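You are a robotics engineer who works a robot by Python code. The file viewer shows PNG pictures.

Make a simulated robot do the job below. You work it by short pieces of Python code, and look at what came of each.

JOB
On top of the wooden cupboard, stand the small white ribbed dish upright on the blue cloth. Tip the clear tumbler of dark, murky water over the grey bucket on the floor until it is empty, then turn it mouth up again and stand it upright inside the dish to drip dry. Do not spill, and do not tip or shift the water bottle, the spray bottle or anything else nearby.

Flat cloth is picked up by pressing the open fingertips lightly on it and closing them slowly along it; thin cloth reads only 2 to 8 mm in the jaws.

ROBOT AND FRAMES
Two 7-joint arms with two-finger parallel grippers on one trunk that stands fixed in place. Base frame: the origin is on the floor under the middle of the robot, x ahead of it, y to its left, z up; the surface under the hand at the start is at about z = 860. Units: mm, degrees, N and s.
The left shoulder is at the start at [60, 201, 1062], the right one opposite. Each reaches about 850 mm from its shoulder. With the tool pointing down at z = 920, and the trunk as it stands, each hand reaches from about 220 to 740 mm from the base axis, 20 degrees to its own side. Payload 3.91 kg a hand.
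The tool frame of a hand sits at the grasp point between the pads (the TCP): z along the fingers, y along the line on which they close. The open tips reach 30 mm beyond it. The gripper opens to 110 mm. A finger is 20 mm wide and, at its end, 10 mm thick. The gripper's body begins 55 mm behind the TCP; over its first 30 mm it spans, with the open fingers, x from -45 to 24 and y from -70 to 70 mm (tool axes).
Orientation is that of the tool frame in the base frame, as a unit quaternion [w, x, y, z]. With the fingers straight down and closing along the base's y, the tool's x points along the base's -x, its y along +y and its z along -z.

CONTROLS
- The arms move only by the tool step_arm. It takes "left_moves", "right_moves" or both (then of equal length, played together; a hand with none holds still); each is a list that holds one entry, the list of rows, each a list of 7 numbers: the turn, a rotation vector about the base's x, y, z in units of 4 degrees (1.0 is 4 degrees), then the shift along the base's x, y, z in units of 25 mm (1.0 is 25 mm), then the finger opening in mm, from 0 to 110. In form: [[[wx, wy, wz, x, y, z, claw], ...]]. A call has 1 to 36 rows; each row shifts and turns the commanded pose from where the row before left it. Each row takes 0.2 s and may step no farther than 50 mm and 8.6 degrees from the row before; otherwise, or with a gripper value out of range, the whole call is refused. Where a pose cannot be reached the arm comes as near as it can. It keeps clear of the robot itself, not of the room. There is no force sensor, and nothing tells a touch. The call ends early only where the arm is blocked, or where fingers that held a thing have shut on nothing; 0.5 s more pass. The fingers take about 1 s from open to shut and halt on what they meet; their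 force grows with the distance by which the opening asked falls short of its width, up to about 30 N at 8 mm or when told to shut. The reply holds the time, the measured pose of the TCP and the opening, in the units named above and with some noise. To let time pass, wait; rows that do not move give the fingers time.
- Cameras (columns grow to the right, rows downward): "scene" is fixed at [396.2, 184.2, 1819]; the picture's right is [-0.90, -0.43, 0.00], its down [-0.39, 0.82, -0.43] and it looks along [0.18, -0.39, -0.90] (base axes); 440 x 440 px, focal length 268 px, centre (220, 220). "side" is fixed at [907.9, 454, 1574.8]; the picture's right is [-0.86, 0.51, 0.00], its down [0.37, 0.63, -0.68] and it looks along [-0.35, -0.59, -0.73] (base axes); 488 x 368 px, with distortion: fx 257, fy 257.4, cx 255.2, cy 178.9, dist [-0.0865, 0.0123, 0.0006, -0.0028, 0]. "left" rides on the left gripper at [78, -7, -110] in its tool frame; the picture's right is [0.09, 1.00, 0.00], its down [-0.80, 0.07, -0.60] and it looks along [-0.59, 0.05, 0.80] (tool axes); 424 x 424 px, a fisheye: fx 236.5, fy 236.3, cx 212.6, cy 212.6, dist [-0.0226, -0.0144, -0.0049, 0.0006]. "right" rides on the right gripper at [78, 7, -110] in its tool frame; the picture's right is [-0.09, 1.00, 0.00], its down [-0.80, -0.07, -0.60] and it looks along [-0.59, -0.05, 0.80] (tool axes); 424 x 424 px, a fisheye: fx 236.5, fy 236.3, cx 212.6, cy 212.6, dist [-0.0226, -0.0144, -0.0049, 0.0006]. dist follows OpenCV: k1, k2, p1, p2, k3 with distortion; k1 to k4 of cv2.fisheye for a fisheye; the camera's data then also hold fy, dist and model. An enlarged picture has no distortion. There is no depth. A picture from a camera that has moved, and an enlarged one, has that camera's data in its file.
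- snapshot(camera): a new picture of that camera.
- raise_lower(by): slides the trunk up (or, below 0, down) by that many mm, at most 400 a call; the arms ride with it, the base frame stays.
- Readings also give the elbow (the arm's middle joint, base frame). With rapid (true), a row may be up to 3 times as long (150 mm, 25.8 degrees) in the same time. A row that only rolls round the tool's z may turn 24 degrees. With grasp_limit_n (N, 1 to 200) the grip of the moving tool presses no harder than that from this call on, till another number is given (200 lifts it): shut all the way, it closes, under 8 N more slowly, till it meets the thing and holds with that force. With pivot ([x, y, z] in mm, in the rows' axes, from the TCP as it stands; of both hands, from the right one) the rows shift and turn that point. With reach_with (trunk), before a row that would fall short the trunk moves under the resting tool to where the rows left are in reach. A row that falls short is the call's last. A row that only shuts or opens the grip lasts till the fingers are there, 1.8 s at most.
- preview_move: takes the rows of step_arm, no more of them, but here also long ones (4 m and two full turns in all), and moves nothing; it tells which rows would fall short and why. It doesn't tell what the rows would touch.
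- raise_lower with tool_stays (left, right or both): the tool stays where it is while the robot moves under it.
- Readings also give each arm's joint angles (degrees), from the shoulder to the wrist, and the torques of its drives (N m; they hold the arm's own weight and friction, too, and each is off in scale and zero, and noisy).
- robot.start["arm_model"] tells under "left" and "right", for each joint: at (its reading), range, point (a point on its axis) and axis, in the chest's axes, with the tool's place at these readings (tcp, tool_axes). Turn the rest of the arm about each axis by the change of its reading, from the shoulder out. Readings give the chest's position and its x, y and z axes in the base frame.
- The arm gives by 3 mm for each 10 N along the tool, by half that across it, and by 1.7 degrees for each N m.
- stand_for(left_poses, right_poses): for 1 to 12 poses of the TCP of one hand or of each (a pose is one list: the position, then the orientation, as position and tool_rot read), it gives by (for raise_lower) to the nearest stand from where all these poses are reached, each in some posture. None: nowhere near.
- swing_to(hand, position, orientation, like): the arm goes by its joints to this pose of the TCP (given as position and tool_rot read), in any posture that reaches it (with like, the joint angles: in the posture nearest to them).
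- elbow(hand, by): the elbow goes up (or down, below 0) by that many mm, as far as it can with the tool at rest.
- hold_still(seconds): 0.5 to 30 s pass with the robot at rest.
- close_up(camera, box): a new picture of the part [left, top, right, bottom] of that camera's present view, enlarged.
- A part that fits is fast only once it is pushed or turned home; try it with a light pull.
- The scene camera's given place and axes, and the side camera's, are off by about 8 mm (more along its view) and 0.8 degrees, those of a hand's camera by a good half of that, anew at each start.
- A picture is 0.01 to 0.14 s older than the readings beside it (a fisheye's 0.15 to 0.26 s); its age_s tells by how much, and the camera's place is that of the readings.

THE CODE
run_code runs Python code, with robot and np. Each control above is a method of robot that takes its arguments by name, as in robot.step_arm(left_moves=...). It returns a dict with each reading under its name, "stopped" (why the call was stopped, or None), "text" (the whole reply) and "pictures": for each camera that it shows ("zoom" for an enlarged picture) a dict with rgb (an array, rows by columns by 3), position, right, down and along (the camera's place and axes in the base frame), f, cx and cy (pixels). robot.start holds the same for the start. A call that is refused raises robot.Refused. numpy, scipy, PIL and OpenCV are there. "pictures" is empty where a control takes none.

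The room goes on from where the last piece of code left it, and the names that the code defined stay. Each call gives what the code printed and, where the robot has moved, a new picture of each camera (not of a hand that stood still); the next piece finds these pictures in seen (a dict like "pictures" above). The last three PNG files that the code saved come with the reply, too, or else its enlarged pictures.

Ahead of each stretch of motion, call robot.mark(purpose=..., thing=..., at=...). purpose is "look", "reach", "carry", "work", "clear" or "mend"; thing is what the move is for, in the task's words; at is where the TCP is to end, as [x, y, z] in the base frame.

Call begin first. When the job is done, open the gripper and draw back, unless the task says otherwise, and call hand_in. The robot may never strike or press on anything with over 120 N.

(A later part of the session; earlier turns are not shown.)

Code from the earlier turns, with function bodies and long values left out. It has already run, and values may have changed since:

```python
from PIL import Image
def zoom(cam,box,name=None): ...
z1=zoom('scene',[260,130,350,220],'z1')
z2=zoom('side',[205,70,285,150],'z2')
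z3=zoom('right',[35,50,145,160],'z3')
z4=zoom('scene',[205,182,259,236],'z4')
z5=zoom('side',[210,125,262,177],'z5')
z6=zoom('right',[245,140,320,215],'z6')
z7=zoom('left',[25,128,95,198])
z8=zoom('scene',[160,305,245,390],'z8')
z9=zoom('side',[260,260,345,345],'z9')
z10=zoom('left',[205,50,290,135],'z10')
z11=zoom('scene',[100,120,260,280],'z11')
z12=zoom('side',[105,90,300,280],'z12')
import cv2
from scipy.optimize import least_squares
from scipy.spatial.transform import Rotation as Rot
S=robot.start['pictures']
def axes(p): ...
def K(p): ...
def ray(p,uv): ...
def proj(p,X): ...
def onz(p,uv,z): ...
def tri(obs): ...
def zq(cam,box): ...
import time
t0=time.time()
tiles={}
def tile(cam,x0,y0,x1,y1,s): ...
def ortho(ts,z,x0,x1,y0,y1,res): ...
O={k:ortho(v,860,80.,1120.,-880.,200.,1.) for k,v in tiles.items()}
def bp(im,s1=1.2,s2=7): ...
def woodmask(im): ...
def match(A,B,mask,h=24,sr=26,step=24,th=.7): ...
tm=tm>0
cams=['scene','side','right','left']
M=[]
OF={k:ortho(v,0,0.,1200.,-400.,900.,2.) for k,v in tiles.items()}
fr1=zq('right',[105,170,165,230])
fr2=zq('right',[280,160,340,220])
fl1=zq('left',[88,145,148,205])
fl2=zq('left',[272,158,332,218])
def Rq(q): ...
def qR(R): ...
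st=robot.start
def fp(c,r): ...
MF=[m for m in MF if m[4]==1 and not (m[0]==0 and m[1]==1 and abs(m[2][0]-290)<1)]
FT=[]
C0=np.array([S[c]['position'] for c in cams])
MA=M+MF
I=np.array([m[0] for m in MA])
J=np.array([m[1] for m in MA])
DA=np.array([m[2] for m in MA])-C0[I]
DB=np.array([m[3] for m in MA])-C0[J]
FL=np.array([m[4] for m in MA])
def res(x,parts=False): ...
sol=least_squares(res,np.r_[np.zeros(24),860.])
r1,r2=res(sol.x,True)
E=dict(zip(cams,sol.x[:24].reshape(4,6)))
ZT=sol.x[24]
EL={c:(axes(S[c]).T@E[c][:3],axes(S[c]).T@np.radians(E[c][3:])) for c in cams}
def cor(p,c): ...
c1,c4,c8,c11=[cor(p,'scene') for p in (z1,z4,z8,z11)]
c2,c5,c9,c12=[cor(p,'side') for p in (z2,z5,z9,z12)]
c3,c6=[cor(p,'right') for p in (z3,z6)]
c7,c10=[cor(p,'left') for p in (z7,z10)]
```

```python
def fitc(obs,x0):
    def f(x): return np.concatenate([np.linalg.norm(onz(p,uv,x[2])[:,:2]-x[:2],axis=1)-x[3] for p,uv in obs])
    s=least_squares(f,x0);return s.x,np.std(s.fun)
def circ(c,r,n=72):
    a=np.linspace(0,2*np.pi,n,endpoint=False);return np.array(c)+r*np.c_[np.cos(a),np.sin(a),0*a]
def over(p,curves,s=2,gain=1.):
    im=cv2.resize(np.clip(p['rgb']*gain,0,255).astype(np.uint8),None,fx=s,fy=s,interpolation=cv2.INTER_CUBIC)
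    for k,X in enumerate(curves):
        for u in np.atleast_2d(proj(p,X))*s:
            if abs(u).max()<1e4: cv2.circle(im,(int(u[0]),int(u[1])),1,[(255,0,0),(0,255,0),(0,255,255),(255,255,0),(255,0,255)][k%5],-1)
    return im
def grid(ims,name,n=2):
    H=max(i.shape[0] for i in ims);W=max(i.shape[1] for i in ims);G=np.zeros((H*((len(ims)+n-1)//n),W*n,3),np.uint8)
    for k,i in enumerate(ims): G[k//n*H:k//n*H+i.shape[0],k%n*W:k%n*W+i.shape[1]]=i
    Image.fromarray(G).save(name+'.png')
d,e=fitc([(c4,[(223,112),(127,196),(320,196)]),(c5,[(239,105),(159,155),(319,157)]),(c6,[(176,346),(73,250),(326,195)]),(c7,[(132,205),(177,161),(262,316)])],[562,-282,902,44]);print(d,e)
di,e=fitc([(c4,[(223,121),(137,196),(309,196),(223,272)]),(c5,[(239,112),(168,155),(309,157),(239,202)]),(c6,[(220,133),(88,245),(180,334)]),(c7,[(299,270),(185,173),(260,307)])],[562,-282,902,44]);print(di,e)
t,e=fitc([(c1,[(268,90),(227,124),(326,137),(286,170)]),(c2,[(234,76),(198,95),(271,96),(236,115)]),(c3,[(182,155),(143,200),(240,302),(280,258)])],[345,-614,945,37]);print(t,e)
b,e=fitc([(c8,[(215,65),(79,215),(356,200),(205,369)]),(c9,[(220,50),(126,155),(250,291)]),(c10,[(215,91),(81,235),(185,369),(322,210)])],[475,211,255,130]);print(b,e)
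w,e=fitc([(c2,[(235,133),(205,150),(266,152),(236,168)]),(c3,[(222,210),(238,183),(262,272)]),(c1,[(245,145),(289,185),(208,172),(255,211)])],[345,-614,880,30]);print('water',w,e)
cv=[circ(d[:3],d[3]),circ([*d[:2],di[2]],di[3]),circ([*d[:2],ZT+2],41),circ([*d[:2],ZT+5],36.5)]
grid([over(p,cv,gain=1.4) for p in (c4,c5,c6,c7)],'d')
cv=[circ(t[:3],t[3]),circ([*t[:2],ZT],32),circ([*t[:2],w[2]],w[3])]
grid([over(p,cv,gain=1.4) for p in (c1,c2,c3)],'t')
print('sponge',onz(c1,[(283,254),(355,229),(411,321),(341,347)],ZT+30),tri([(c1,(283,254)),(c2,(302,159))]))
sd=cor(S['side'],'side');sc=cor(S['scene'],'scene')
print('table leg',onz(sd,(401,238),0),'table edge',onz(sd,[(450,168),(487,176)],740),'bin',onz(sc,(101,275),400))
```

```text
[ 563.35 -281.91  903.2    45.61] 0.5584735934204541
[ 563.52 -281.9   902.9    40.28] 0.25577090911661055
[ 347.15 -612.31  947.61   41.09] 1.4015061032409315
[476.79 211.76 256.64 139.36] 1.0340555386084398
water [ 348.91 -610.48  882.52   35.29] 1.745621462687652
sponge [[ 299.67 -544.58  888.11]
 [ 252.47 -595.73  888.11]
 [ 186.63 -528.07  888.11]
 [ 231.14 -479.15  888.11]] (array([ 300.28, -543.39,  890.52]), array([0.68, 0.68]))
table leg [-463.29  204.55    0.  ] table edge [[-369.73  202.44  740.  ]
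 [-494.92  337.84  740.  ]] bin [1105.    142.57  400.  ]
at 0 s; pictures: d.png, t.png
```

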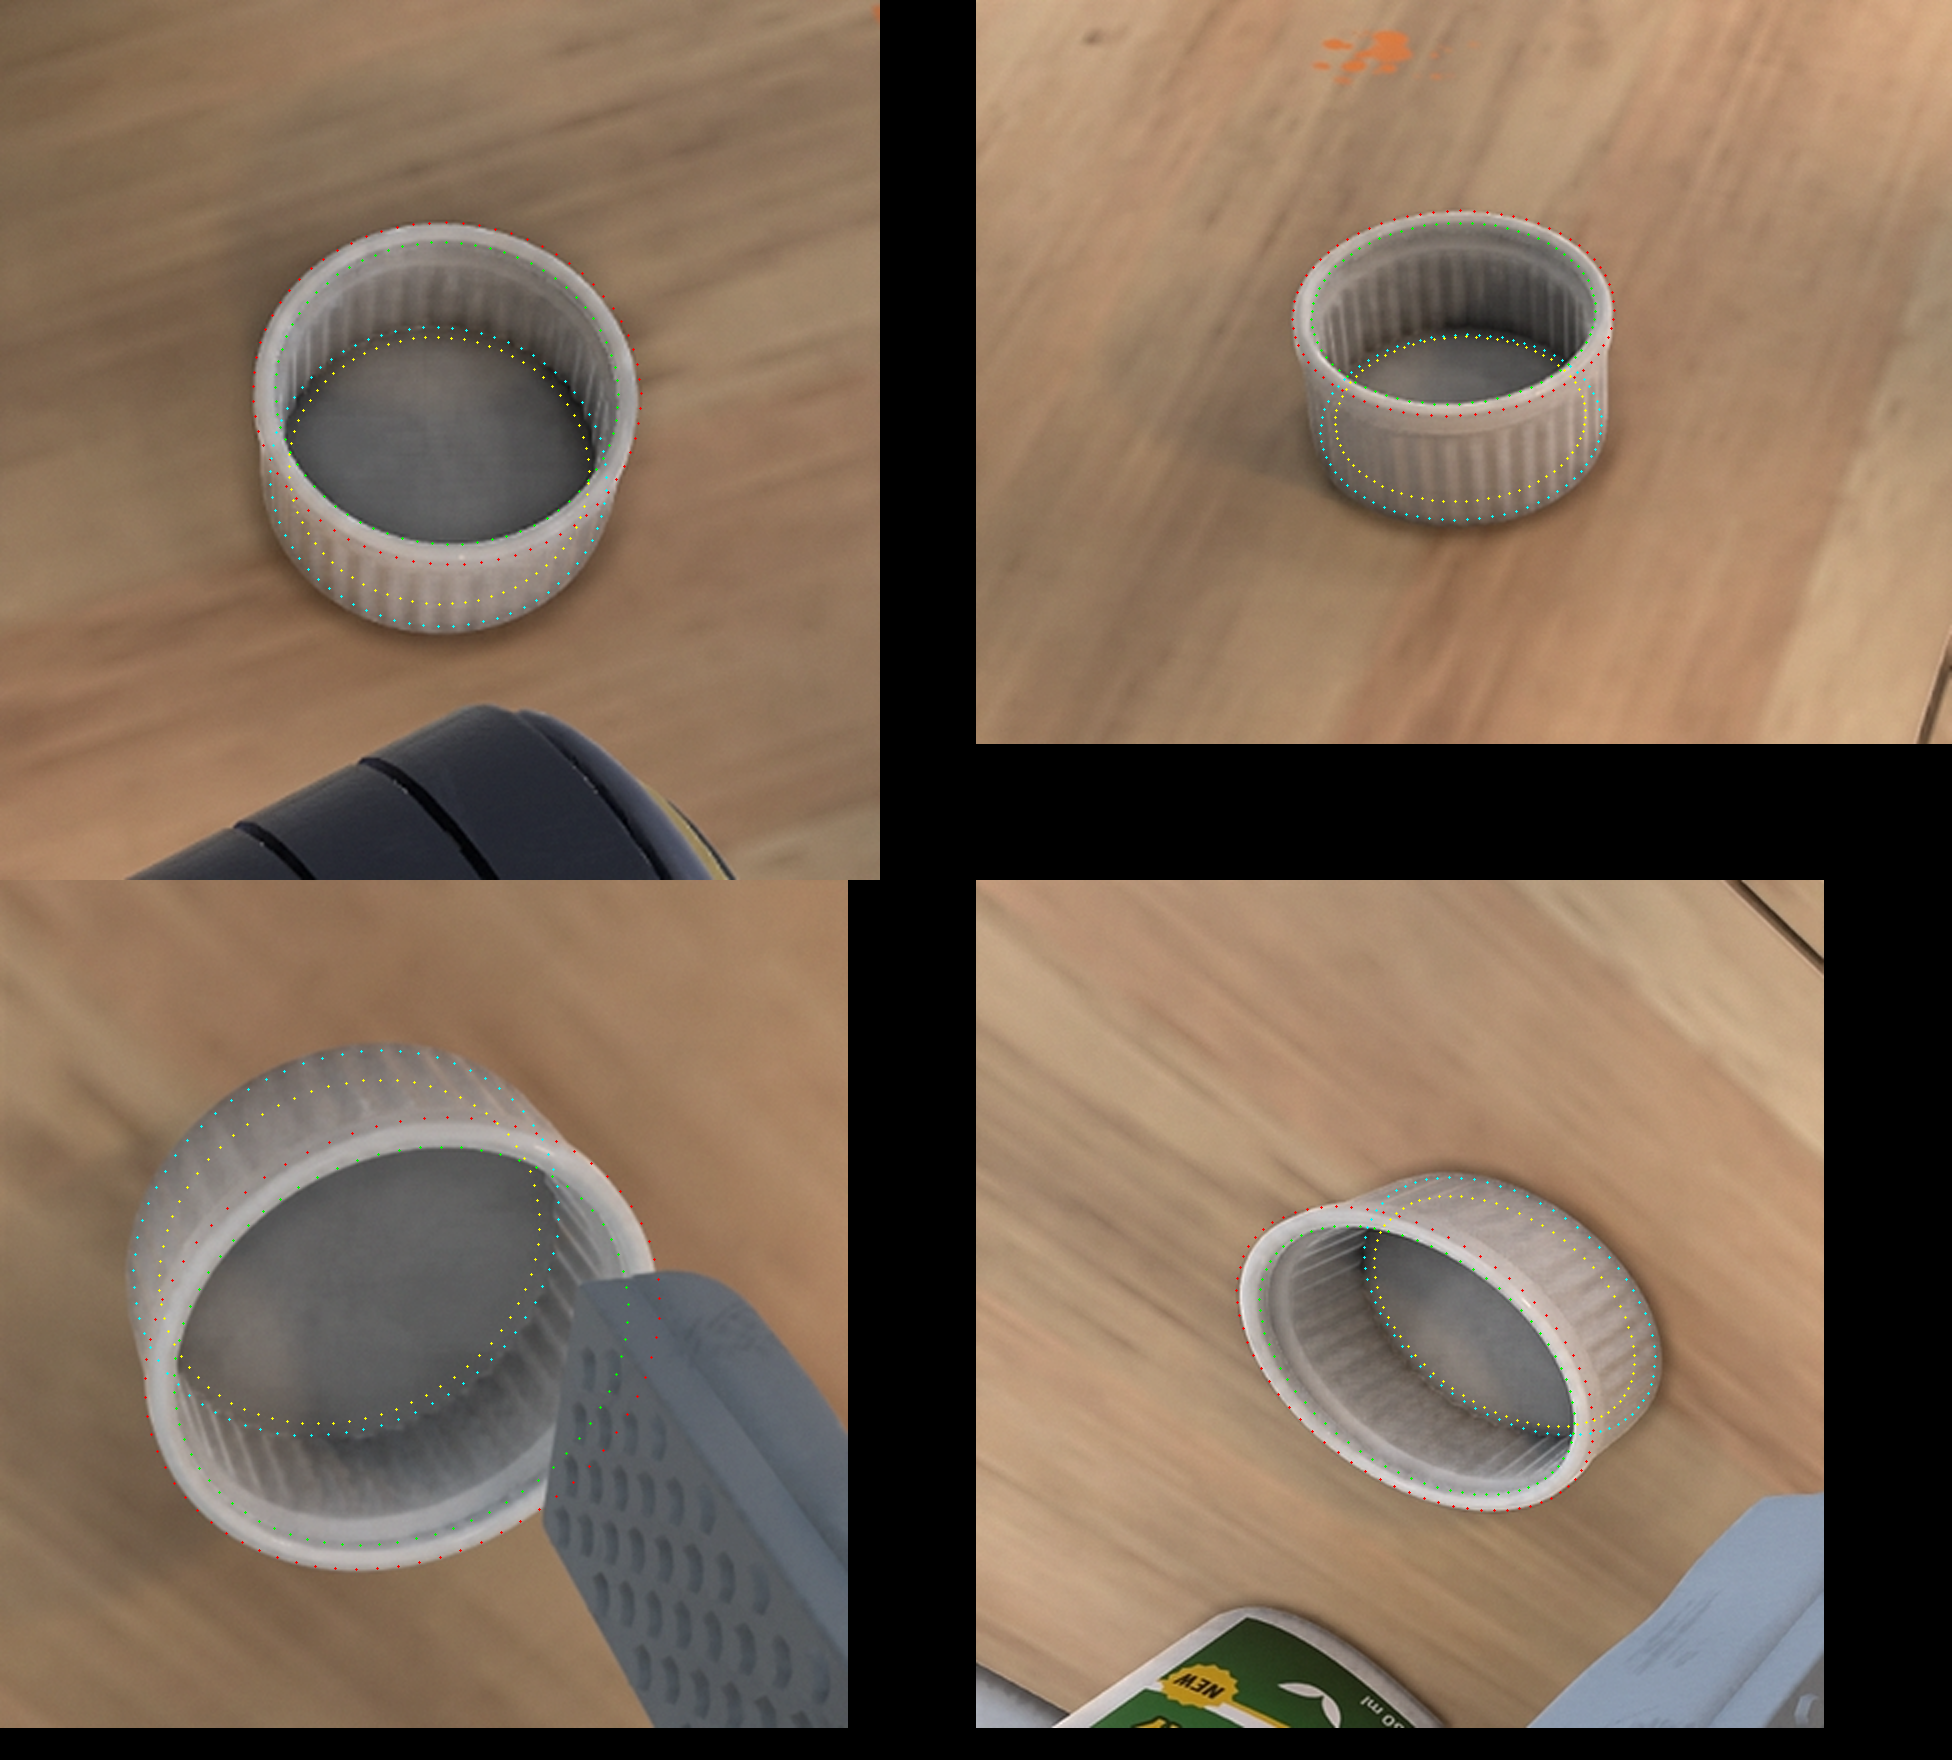

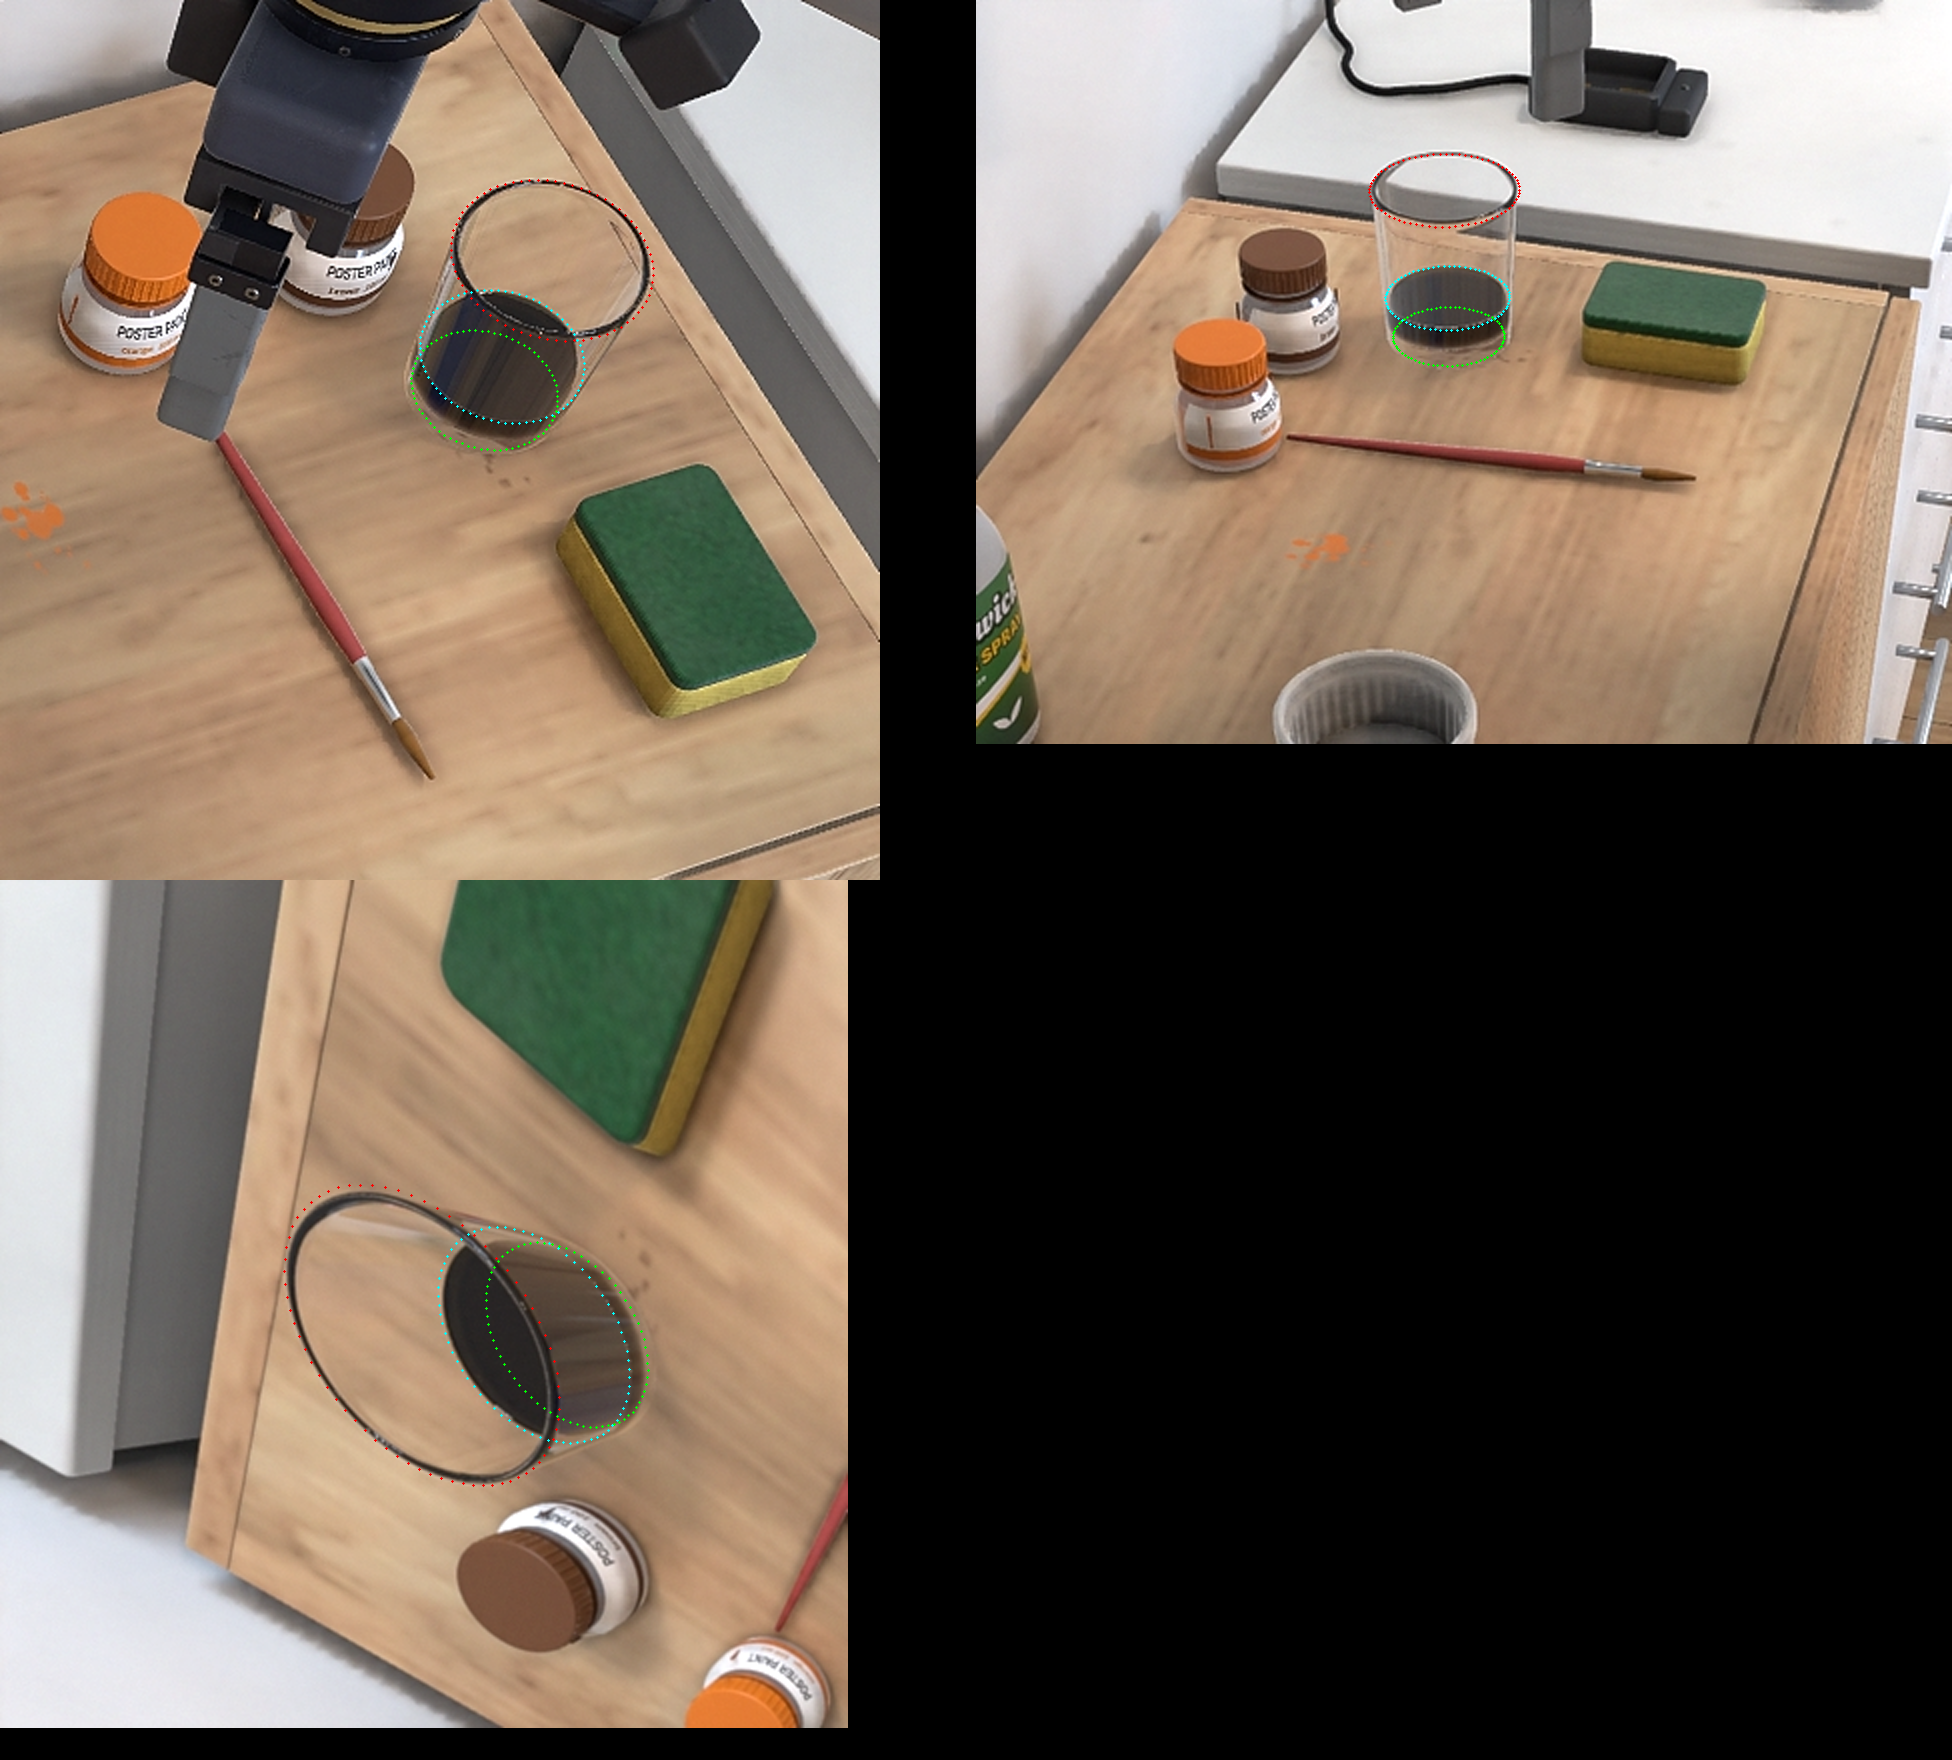

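```python
AM=st['arm_model']
def rv(v): return cv2.Rodrigues(np.array(v,float))[0]
def rlog(R): return Rot.from_matrix(R).as_rotvec()
CH0=np.array(st['chest position']);CA=np.array(st['chest axes']).T
AMn={h:{k:np.array(v,float) for k,v in AM[h].items()} for h in AM}
def fk(h,q,dz=0):
    m=AMn[h];R=CA.copy();t=CH0+[0,0,dz];pts=[];ax=[]
    for i in range(7):
        a=m['axis'][i]/np.linalg.norm(m['axis'][i]);p=m['point'][i]
        pts.append(R@p+t);ax.append(R@a)
        Ri=rv(a*np.radians(q[i]-m['at'][i]));t=t+R@(p-Ri@p);R=R@Ri
    return R@m['tcp']+t,R@m['tool_axes'].T,np.array(pts),np.array(ax)
def ik(h,q,P,R,dz=0,n=60):
    q=np.array(q,float);lo,hi=AMn[h]['range'].T
    for _ in range(n):
        p,r,pts,ax=fk(h,q,dz);e=np.r_[(P-p)/300,rlog(R@r.T)]
        if np.linalg.norm(e)<1e-4: break
        Jm=np.vstack([np.cross(ax,p-pts).T/300,ax.T])
        for k in range(3):
            dq=np.degrees(Jm.T@np.linalg.solve(Jm@Jm.T+1e-3*np.eye(6),e))
            bad=((q<=lo+2.01)&(dq<0))|((q>=hi-2.01)&(dq>0))
            if not bad.any(): break
            Jm[:,bad]=0
        dq*=min(1,10/(abs(dq).max()+1e-9));q=np.clip(q+dq,lo+2,hi-2)
    return q,np.linalg.norm(e[:3])*300,np.degrees(np.linalg.norm(e[3:]))
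def ori(az,pitch,roll=0):
    # roll 0: camera below / toward the robot; roll 180: camera on top
    a,p=np.radians([az,pitch]);z=np.array([np.cos(a)*np.cos(p),np.sin(a)*np.cos(p),-np.sin(p)]);y=np.array([-np.sin(a),np.cos(a),0]);x=np.cross(y,z)
    return np.c_[x,y,z]@rv([0,0,np.radians(roll)])
def track(h,q,wps,n=15,pr=True):
    q=np.array(q,float);out=[]
    for (P0,R0,d0),(P1,R1,d1) in zip(wps[:-1],wps[1:]):
        w=rlog(R1@R0.T);me=0;mr=0;tr=np.zeros(7);m6=999
        for s in np.linspace(0,1,n+1)[1:]:
            q2,e,er=ik(h,q,np.array(P0)*(1-s)+np.array(P1)*s,rv(w*s)@R0,d0*(1-s)+d1*s);me=max(me,e);mr=max(mr,er);tr+=abs(q2-q);q=q2;m6=min(m6,abs(q[5]))
        pts=fk(h,q,d1)[2];out.append(q)
        if pr: print(np.round(P1),'q',q.round(),'err %.0f %.0f'%(me,mr),'min|q6| %.0f'%m6,'elb',pts[3].round(),'wr',pts[5].round())
    return out
qL=st['left_joint angles'];qRr=st['right_joint angles']
print(fk('left',qL)[0],fk('right',qRr)[0])
L0=(np.array(st['left_position']),Rq(st['left_tool_rot']),0);R0_=(np.array(st['right_position']),Rq(st['right_tool_rot']),0)
for p in (45,50,55,60):
    print('left pitch',p)
    track('left',qL,[L0,([563,-282,895],ori(-43,p),0),([785,-80,900],ori(-21,p),0),([420,400,1100],ori(20,p),0)])
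for p,roll in ((45,0),(30,180),(30,-180)):
    print('right',p,roll)
    w=[R0_,([370,-470,1090],ori(-25,65,roll/2),0),([347,-613,932],ori(-50,p,roll),0),([347,-590,1050],ori(-45,p,roll),0),([500,-250,1050],ori(5,p,roll),0),([470,200,1000],ori(50,p,roll),0),([470,200,400],ori(50,p,roll),-450)]
    qs=track('right',qRr,w)
```

```text
[ 441.27   47.59 1187.75] [ 437.44 -392.23 1162.65]
left pitch 45
[ 563 -282  895] q [-44.  76.  -4.  63. -42.  12.  34.] err 0 0 min|q6| 12 elb [ 296.   17. 1218.] wr [ 457. -183. 1040.]
[785 -80 900] q [-18.  86.   9.  26. -38.  32.  12.] err 0 0 min|q6| 12 elb [ 381.  113. 1118.] wr [ 650.  -28. 1045.]
[ 420  400 1100] q [-55. -22. -58. 120. -74.  40.  50.] err 0 0 min|q6| 4 elb [ -13.  407. 1321.] wr [ 284.  350. 1245.]
left pitch 50
[ 563 -282  895] q [-41.  77.   2.  59. -39.  21.  27.] err 0 0 min|q6| 21 elb [ 308.   25. 1210.] wr [ 467. -192. 1052.]
[785 -80 900] q [-19.  92.  10.  12. -33.  44.   5.] err 0 0 min|q6| 22 elb [ 380.   96. 1091.] wr [ 662.  -33. 1057.]
[ 420  400 1100] q [-24. -10. -37. 117. -48.  32.  31.] err 0 0 min|q6| 14 elb [   5.  339. 1367.] wr [ 296.  355. 1257.]
left pitch 55
[ 563 -282  895] q [-40.  78.   5.  54. -36.  30.  21.] err 0 0 min|q6| 30 elb [ 314.   26. 1200.] wr [ 477. -202. 1063.]
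[785 -80 900] q [-20.  95.  10.   4. -30.  53.   2.] err 8 1 min|q6| 30 elb [ 377.   84. 1074.] wr [ 665.  -34. 1066.]
[ 420  400 1100] q [-11.  -7. -25. 113. -37.  36.  21.] err 0 0 min|q6| 23 elb [  19.  324. 1375.] wr [ 310.  360. 1268.]
left pitch 60
[ 563 -282  895] q [-40.  80.   7.  47. -33.  39.  16.] err 0 0 min|q6| 39 elb [ 317.   22. 1188.] wr [ 488. -212. 1073.]
[785 -80 900] q [-20.  94.   8.   4. -27.  57.   1.] err 19 2 min|q6| 39 elb [ 376.   84. 1078.] wr [ 665.  -34. 1073.]
[ 420  400 1100] q [ -4.  -5. -20. 109. -30.  42.  16.] err 0 0 min|q6| 31 elb [  32.  319. 1378.] wr [ 324.  365. 1278.]
right 45 0
[ 370 -470 1090] q [ 32.  -6.  -0. 106. -17.  45.  -3.] err 0 0 min|q6| 45 elb [  31. -300. 1385.] wr [ 291. -433. 1276.]
[ 347 -613  932] q [ 22.  22. -40. 113. -32. -15.  28.] err 0 0 min|q6| 2 elb [ 179. -353. 1341.] wr [ 254. -502. 1077.]
[ 347 -590 1050] q [ 35.   0. -15. 112. -26.   9.  12.] err 0 0 min|q6| 1 elb [  60. -317. 1380.] wr [ 244. -487. 1195.]
[ 500 -250 1050] q [ 17.   8.  16. 119. -61.  13.  40.] err 0 0 min|q6| 8 elb [ 107. -329. 1372.] wr [ 356. -263. 1195.]
[ 470  200 1000] q [-25.  51.  27.  95. -85.  24.  58.] err 0 0 min|q6| 13 elb [ 299. -171. 1299.] wr [ 377.   89. 1145.]
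[470 200 400] q [ -18.   71.   27.   96. -132.   27.   94.] err 0 0 min|q6| 20 elb [ 364. -147.  749.] wr [377.  89. 545.]
right 30 180
[ 370 -470 1090] q [ 32.  -6.  -0. 106. -17.  45.  87.] err 0 0 min|q6| 45 elb [  31. -300. 1385.] wr [ 291. -433. 1276.]
[ 347 -613  932] q [ 17.  30. -49. 120. 162.  42.  21.] err 0 0 min|q6| 10 elb [ 223. -349. 1319.] wr [ 233. -477. 1035.]
[ 347 -590 1050] q [-23.   3. -78. 121. 162.  17.   5.] err 0 0 min|q6| 17 elb [  78. -310. 1382.] wr [ 221. -465. 1153.]
[ 500 -250 1050] q [-50.  18. -64. 128. 144.  22.  22.] err 0 0 min|q6| 18 elb [ 125. -238. 1392.] wr [ 323. -265. 1153.]
[ 470  200 1000] q [-63.  53. -29. 104. 149.  23.  31.] err 0 0 min|q6| 23 elb [ 181.  -45. 1337.] wr [ 356.   64. 1103.]
[470 200 400] q [-65.  80. -36. 101. 162.  44.  33.] err 0 0 min|q6| 25 elb [199.  63. 772.] wr [356.  64. 503.]
right 30 -180
[ 370 -470 1090] q [ 32.  -6.   0. 106. -17.  45. -93.] err 0 0 min|q6| 45 elb [  31. -300. 1385.] wr [ 292. -433. 1276.]
[ 347 -613  932] q [ 105.   37.   62.  120. -162.   42.  -57.] err 0 0 min|q6| 15 elb [   6. -478. 1249.] wr [ 233. -477. 1034.]
[ 347 -590 1050] q [ 127.    8.   80.  120. -162.   18.  -39.] err 6 0 min|q6| 18 elb [  32. -351. 1364.] wr [ 227. -465. 1150.]
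[ 500 -250 1050] q [  70.   25.   76.  128. -133.   29.  -84.] err 12 1 min|q6| 19 elb [ 108. -433. 1304.] wr [ 323. -265. 1152.]
[ 470  200 1000] q [  -2.   67.   56.  104. -134.   41.  -99.] err 0 0 min|q6| 31 elb [ 371. -235. 1191.] wr [ 356.   64. 1102.]
[470 200 400] q [   4.   89.   49.  101. -162.   44.  -91.] err 0 0 min|q6| 42 elb [ 397. -226.  611.] wr [356.  64. 502.]
at 0 s; pictures: none, as the robot has not moved
```

```python
def rows_from(poses,w):
    out=[];ws=np.broadcast_to(w,(len(poses)-1,))
    for (a,b,g) in zip(poses[:-1],poses[1:],ws):
        out.append([*(np.degrees(rlog(b[1]@a[1].T))/4).tolist(),*((np.array(b[0],float)-np.array(a[0],float))/25).tolist(),float(g)])
    return out
r=robot.preview_move(left_moves=[rows_from([L0,([563,-282,895],ori(-43,45),0),([563,-282,950],ori(-43,45),0),([790,-82,950],ori(-21,45),0),([790,-82,900],ori(-21,45),0),([420,400,1100],ori(20,70),0)],110)])
print(r)
Sc={c:cor(S[c],c) for c in cams}
def ob(c,X): return (Sc[c],proj(S[c],X))
def tp(c,r): return np.array([1120-r,200-c,860.])
print('handle1 top',tri([ob('right',tp(340,699)),ob('left',tp((1040-810)/.75,531/.75))]))
print('handle2 top',tri([ob('right',tp(398,757)),ob('left',tp((1086-810)/.75,574/.75))]))
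print('corner FL',tri([ob('right',tp(39,364)),ob('scene',tp(46,358))]))
print('corner FR',tri([ob('side',tp(533/.75,772/.75)),ob('scene',tp(711,1037))]))
```

```text
{'stopped': None, 'text': 'every row is in reach', 'every row is in reach': '', 'pictures': {}}
handle1 top (array([ 423.34, -116.63,  809.33]), array([0.35, 0.35]))
handle2 top (array([ 359.13, -182.75,  812.77]), array([0.68, 0.68]))
corner FL (array([753.29, 154.39, 856.34]), array([0.06, 0.06]))
corner FR (array([  87.54, -508.06,  863.04]), array([2.21, 2.21]))
at 0 s; pictures: scene, side
```

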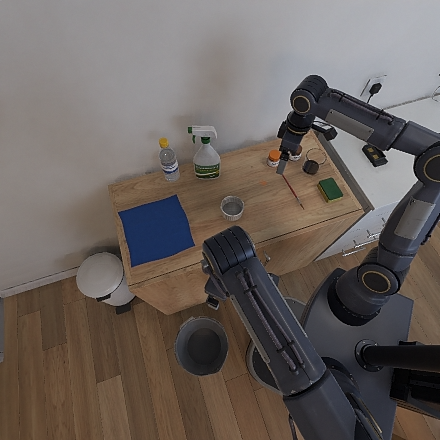

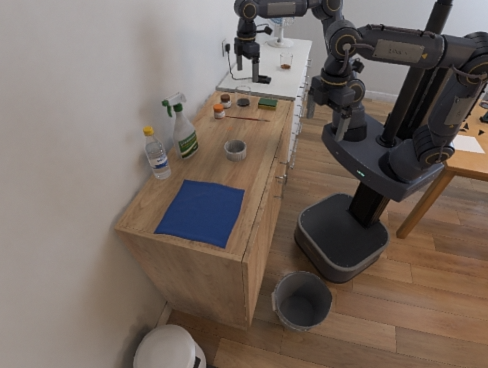

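```python
from scipy.interpolate import BSpline, CubicSpline
CMD={'left':(np.array(st['left_position']),ori(0,90)),'right':(np.array(st['right_position']),ori(0,90))}
LAST=st;LOG=[]
def bspl(ctrl):
    c=np.array(ctrl,float);n=len(c);k=min(3,n-1)
    return BSpline(np.r_[[0]*k,np.linspace(0,1,n-k+1),[1]*k],c,k)
def timed(fn,v=40,w=7,ramp=3,N=400):
    s=np.linspace(0,1,N);ps=[fn(u) for u in s]
    dl=np.array([max(np.linalg.norm(b[0]-a[0])/v,np.degrees(np.linalg.norm(rlog(b[1]@a[1].T)))/w) for a,b in zip(ps[:-1],ps[1:])])
    L=np.r_[0,np.cumsum(dl+1e-9)];n=1
    while True:
        k=np.arange(n);sp=np.minimum(1,np.minimum(k+.7,n-k-.3)/ramp)
        if sp.sum()>=L[-1]: break
        n+=1
    c=np.r_[0,np.cumsum(sp)]/sp.sum()*L[-1]
    return [fn(u) for u in np.interp(c,L,s)]
def path(ctrl,**k):
    b=bspl(ctrl)
    def fn(u): x=b(u);return (x[:3],ori(*x[3:]))
    return timed(fn,**k)
def show(r,h):
    R=Rq(r[h+'_tool_rot'])
    print(h,'t',r['t'],'stopped',r['stopped'],'pos',r[h+'_position'],'dpos',np.array(r[h+'_position'])-CMD[h][0],'drot',np.degrees(rlog(R@CMD[h][1].T)),'w',r[h+'_width'])
    print('  q',r[h+'_joint angles'],'tau',r[h+'_joint torques'],'elbow',r[h+'_elbow'],'chest',r['chest position'])
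def go(left=None,right=None,wl=110,wr=110,**kw):
    global LAST
    a={}
    for h,ps,w in (('left',left,wl),('right',right,wr)):
        if ps is not None: a[h+'_moves']=[rows_from([CMD[h]]+list(ps[1:]),w)]
    r=robot.step_arm(**a,**kw);LAST=r;LOG.append(r)
    for h,ps in (('left',left),('right',right)):
        if ps is not None: CMD[h]=(np.array(ps[-1][0],float),ps[-1][1]);show(r,h)
    if r['stopped']: print(r['text'])
    return r
DISH=np.array([563.4,-282.]);PL=47;AZL=-43
Rg=ori(AZL,PL);u=np.array([np.cos(np.radians(AZL)),np.sin(np.radians(AZL))])
Gd=np.r_[DISH-3*u,895.];pre=Gd+np.r_[-45*u,62]
ps=path([[*CMD['left'][0],0,90,0],[450,-90,1100,-22,68,0],[*(pre+np.r_[-35*u,48]),AZL,PL+3,0],[*pre,AZL,PL,0]])
print(len(ps),pre)
robot.mark(purpose='reach',thing='small white ribbed dish',at=Gd.tolist())
r=go(left=ps)
print(r['text'])
track('left',qL,[(p,R,0) for p,R in ps],n=2,pr=False)[-1]
print(track('left',qL,[(p,R,0) for p,R in ps],n=2,pr=False)[-1])
```

```text
14 [ 528.3  -249.26  957.  ]
left t 3.6 stopped None pos [525.7, -249.2, 956.0] dpos [-2.6   0.06 -1.  ] drot [-0.1   0.12 -0.21] w 110.0
  q [-45.1, 62.2, -2.3, 77.3, -44.7, 14.8, 36.9] tau [-6.16, -13.49, 0.71, -6.77, -0.2, -0.89, 0.01] elbow [268.5, 55.0, 1282.2] chest [2.7, -0.9, 1061.7]
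t: 3.6
left_position: [525.7, -249.2, 956.0]
left_tool_rot: [0.34, 0.342, 0.865, -0.136]
left_width: 110.0
left_joint angles: [-45.1, 62.2, -2.3, 77.3, -44.7, 14.8, 36.9]
left_joint torques: [-6.16, -13.49, 0.71, -6.77, -0.2, -0.89, 0.01]
left_elbow: [268.5, 55.0, 1282.2]
right_position: [439.8, -393.7, 1160.9]
right_tool_rot: [-0.001, 0.0, 1.0, 0.001]
right_width: 110.1
right_joint angles: [19.3, 12.7, 10.5, 73.4, -22.0, 90.8, -10.1]
right_joint torques: [-3.54, -11.44, 1.84, -6.09, -0.06, 0.04, -0.03]
right_elbow: [129.5, -337.9, 1366.3]
left joints allow a turn about the tool's z of: [220.0, -220.0]
trunk travel left (down, up): [-506.0, 84.0]
chest position: [2.7, -0.9, 1061.7]
chest axes: [[1.0, 0.0, -0.0018], [0.0, 1.0, 0.0014], [0.0018, -0.0014, 1.0]]
[-44.41  62.81  -1.28  76.04 -45.35  15.84  36.81]
at 4 s; pictures: scene, left, side
```

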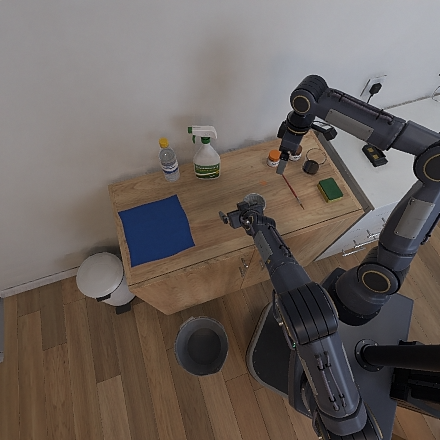

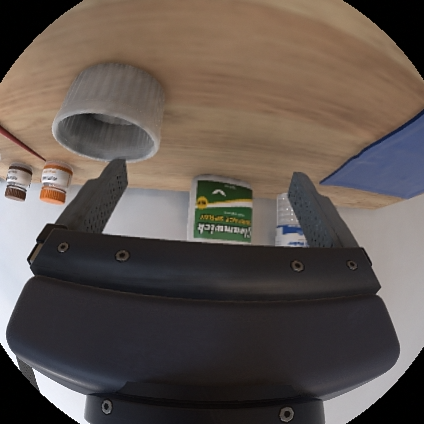

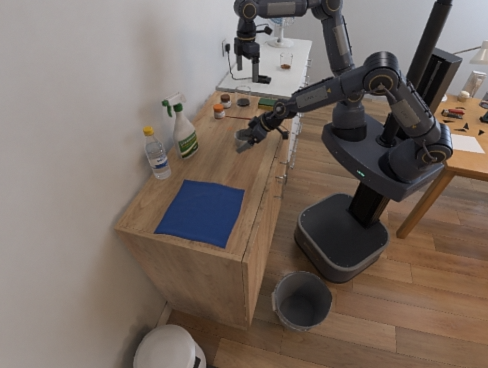

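```python
a1=cor(zq('scene',[215,175,285,245]),'scene');a2=cor(zq('side',[215,110,275,170]),'side');a3=cor(zq('left',[45,50,175,180]),'left')
sr=robot.snapshot(camera='right')['pictures']['right']
X=tri([(cor(seen['scene'],'scene'),(255,202)),(cor(seen['left'],'left'),(105,135))]);print(X)
uv=proj(cor(sr,'right'),X[0]);print(uv)
a4=cor(zq('right',[uv[0]-40,uv[1]-40,uv[0]+40,uv[1]+40]),'right')
grid([over(p,[circ([563.4,-282,903],45.3)],s=1,gain=1.3) for p in (a1,a2,a3,a4)],'a')
grid([S['right']['rgb'],sr['rgb']],'b')
```

```text
(array([ 494.68, -340.12,  894.95]), array([1.54, 1.54]))
[251.09 144.32]
at 4 s; pictures: a.png, b.png
```

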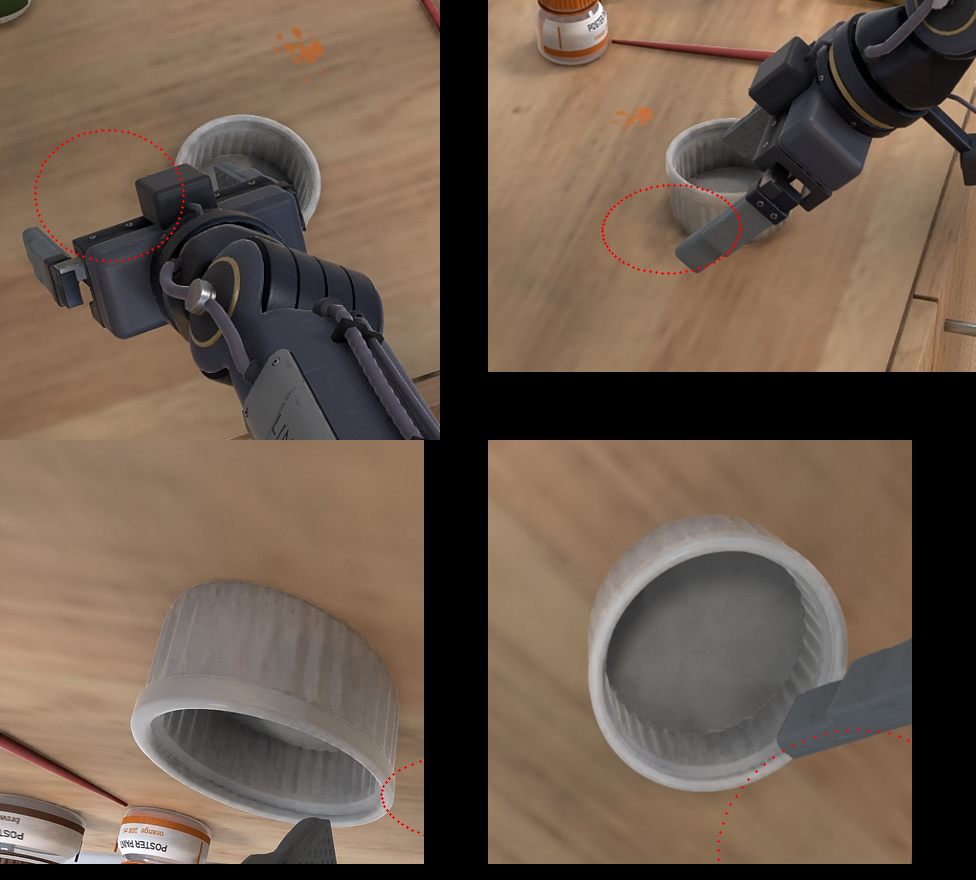

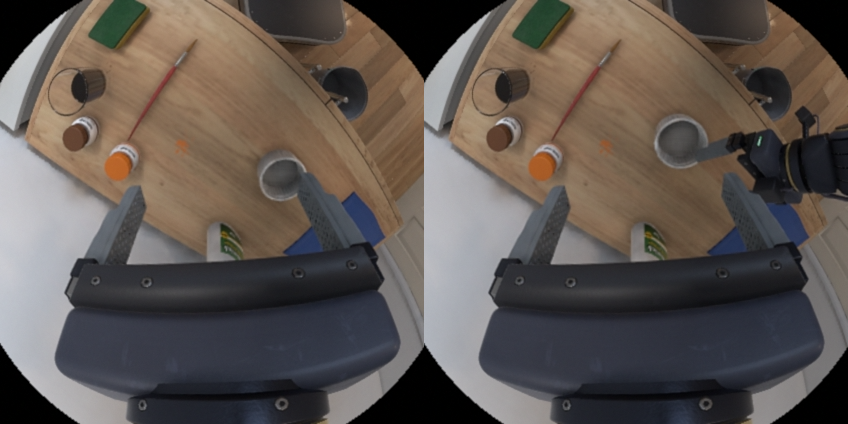

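```python
obs=[(a1,[(241,114),(321,185),(176,160)]),(a2,[(666-488,160),(730-488,118)]),(a3,[(131,715-440),(350,827-440),(200,793-440)]),(a4,[(588-488,665-440),(715-488,791-440),(847-488,655-440)])]
d,e=fitc(obs,[495,-340,903,45]);print(d,e)
di,e=fitc([(a4,[(606-488,665-440),(725-488,550-440),(715-488,779-440),(833-488,655-440)]),(a3,[(200,709-440),(300,732-440),(149,725-440)]),(a1,[(241,121),(314,185)])],[495,-340,903,40]);print(di,e)
cv=[circ([*d[:2],903],45),circ([*d[:2],903],40.3),circ([*d[:2],ZT+1],42)]
grid([over(p,cv,s=1.5,gain=1.3) for p in (a1,a2,a3,a4)],'a')
```

```text
[ 492.65 -329.66  905.53   44.81] 1.0596266897717639
[ 491.47 -329.56  905.32   39.9 ] 0.3931468096660443
at 4 s; pictures: a.png
```

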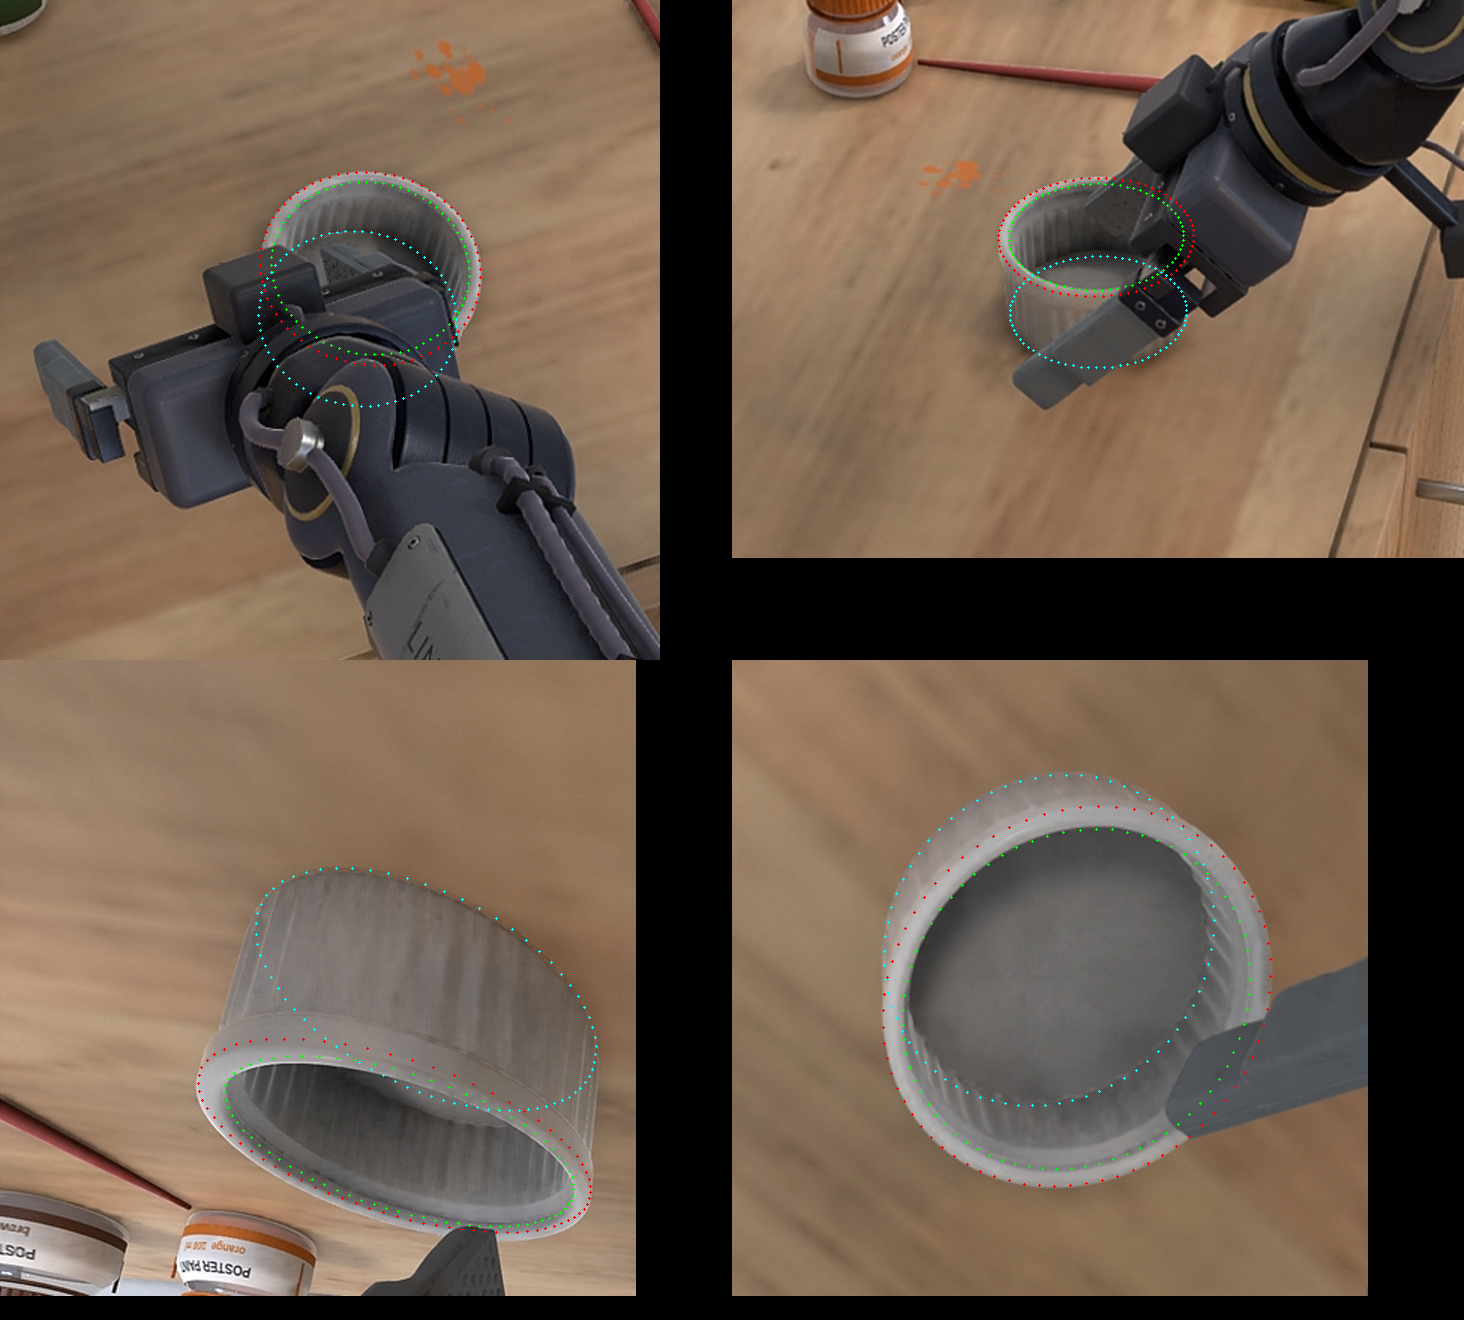

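```python
DISH=np.array([492.2,-329.7]);AZL=-48
def U(az): return np.array([np.cos(np.radians(az)),np.sin(np.radians(az))])
u=U(AZL);Gd=np.r_[DISH-3*u,896.]+[2,0,0.5]
ps=path([[*CMD['left'][0],-43,PL,0],[*(Gd+np.r_[-42*u,66]),AZL,PL,0],[*(Gd+np.r_[-38*u,58]),AZL,PL,0],[*(Gd+np.r_[-20*u,30]),AZL,PL,0],[*Gd,AZL,PL,0]],v=18,ramp=2)
for p,R in ps: print(p,'lat %.1f'%((p[:2]-Gd[:2])@U(AZL+90)))
robot.mark(purpose='reach',thing='small white ribbed dish',at=Gd.tolist())
r=go(left=ps)
```

```text
[ 528.3  -249.26  957.  ] lat 79.2
[ 523.28 -252.94  957.42] lat 73.0
[ 511.14 -261.89  958.36] lat 58.0
[ 496.92 -272.54  959.21] lat 40.3
[ 482.88 -283.45  959.49] lat 22.5
[ 469.77 -295.2   957.57] lat 4.9
[ 471.34 -304.31  944.12] lat 0.0
[ 477.76 -311.44  929.15] lat 0.0
[ 484.29 -318.7   914.28] lat 0.0
[ 489.88 -324.91  901.68] lat 0.0
[ 492.19 -327.47  896.5 ] lat 0.0
left t 5.9 stopped None pos [491.0, -327.2, 894.8] dpos [-1.19  0.27 -1.7 ] drot [ 0.21  0.4  -0.07] w 110.0
  q [-51.2, 74.8, -3.3, 67.6, -43.9, 13.2, 38.9] tau [-6.13, -15.08, 0.19, -6.51, -0.14, -0.92, 0.06] elbow [265.3, -7.7, 1231.3] chest [2.8, -1.3, 1061.7]
at 6 s; pictures: scene, left, side
```

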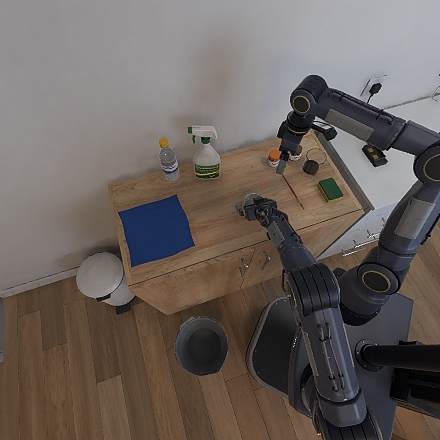

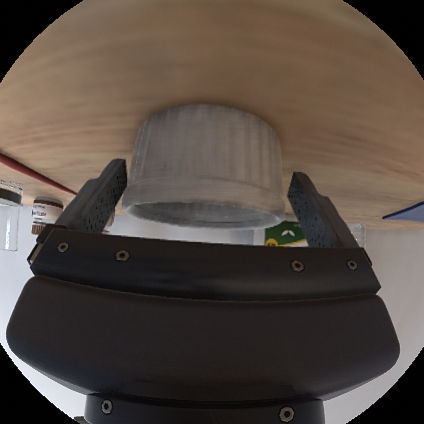

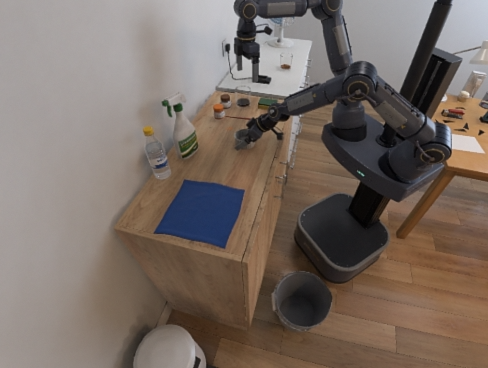

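```python
r=go(left=[CMD['left']]*2,wl=70,grasp_limit_n=20)
GL=r
b1=cor(zq('side',[150,170,250,255]),'side');b2=cor(zq('scene',[110,185,200,275]),'scene');b3=cor(zq('left',[100,70,320,290]),'left');b4=cor(zq('side',[215,110,275,170]),'side')
cv=[circ([780,-82,863],44),circ([*DISH,904.5],45)]
grid([over(p,cv,s=1.5,gain=1.5) for p in (b1,b2,b3,b4)],'a')
```

```text
left t 7.5 stopped None pos [491.3, -327.1, 895.1] dpos [-0.89  0.37 -1.4 ] drot [ 0.17  0.3  -0.06] w 87.7
  q [-51.2, 74.8, -3.3, 67.6, -43.8, 13.1, 38.9] tau [-4.89, -14.8, 0.14, -6.66, -0.27, -0.93, -0.12] elbow [267.7, -7.7, 1233.5] chest [2.7, -1.2, 1061.7]
at 8 s; pictures: scene, left, side, a.png
```

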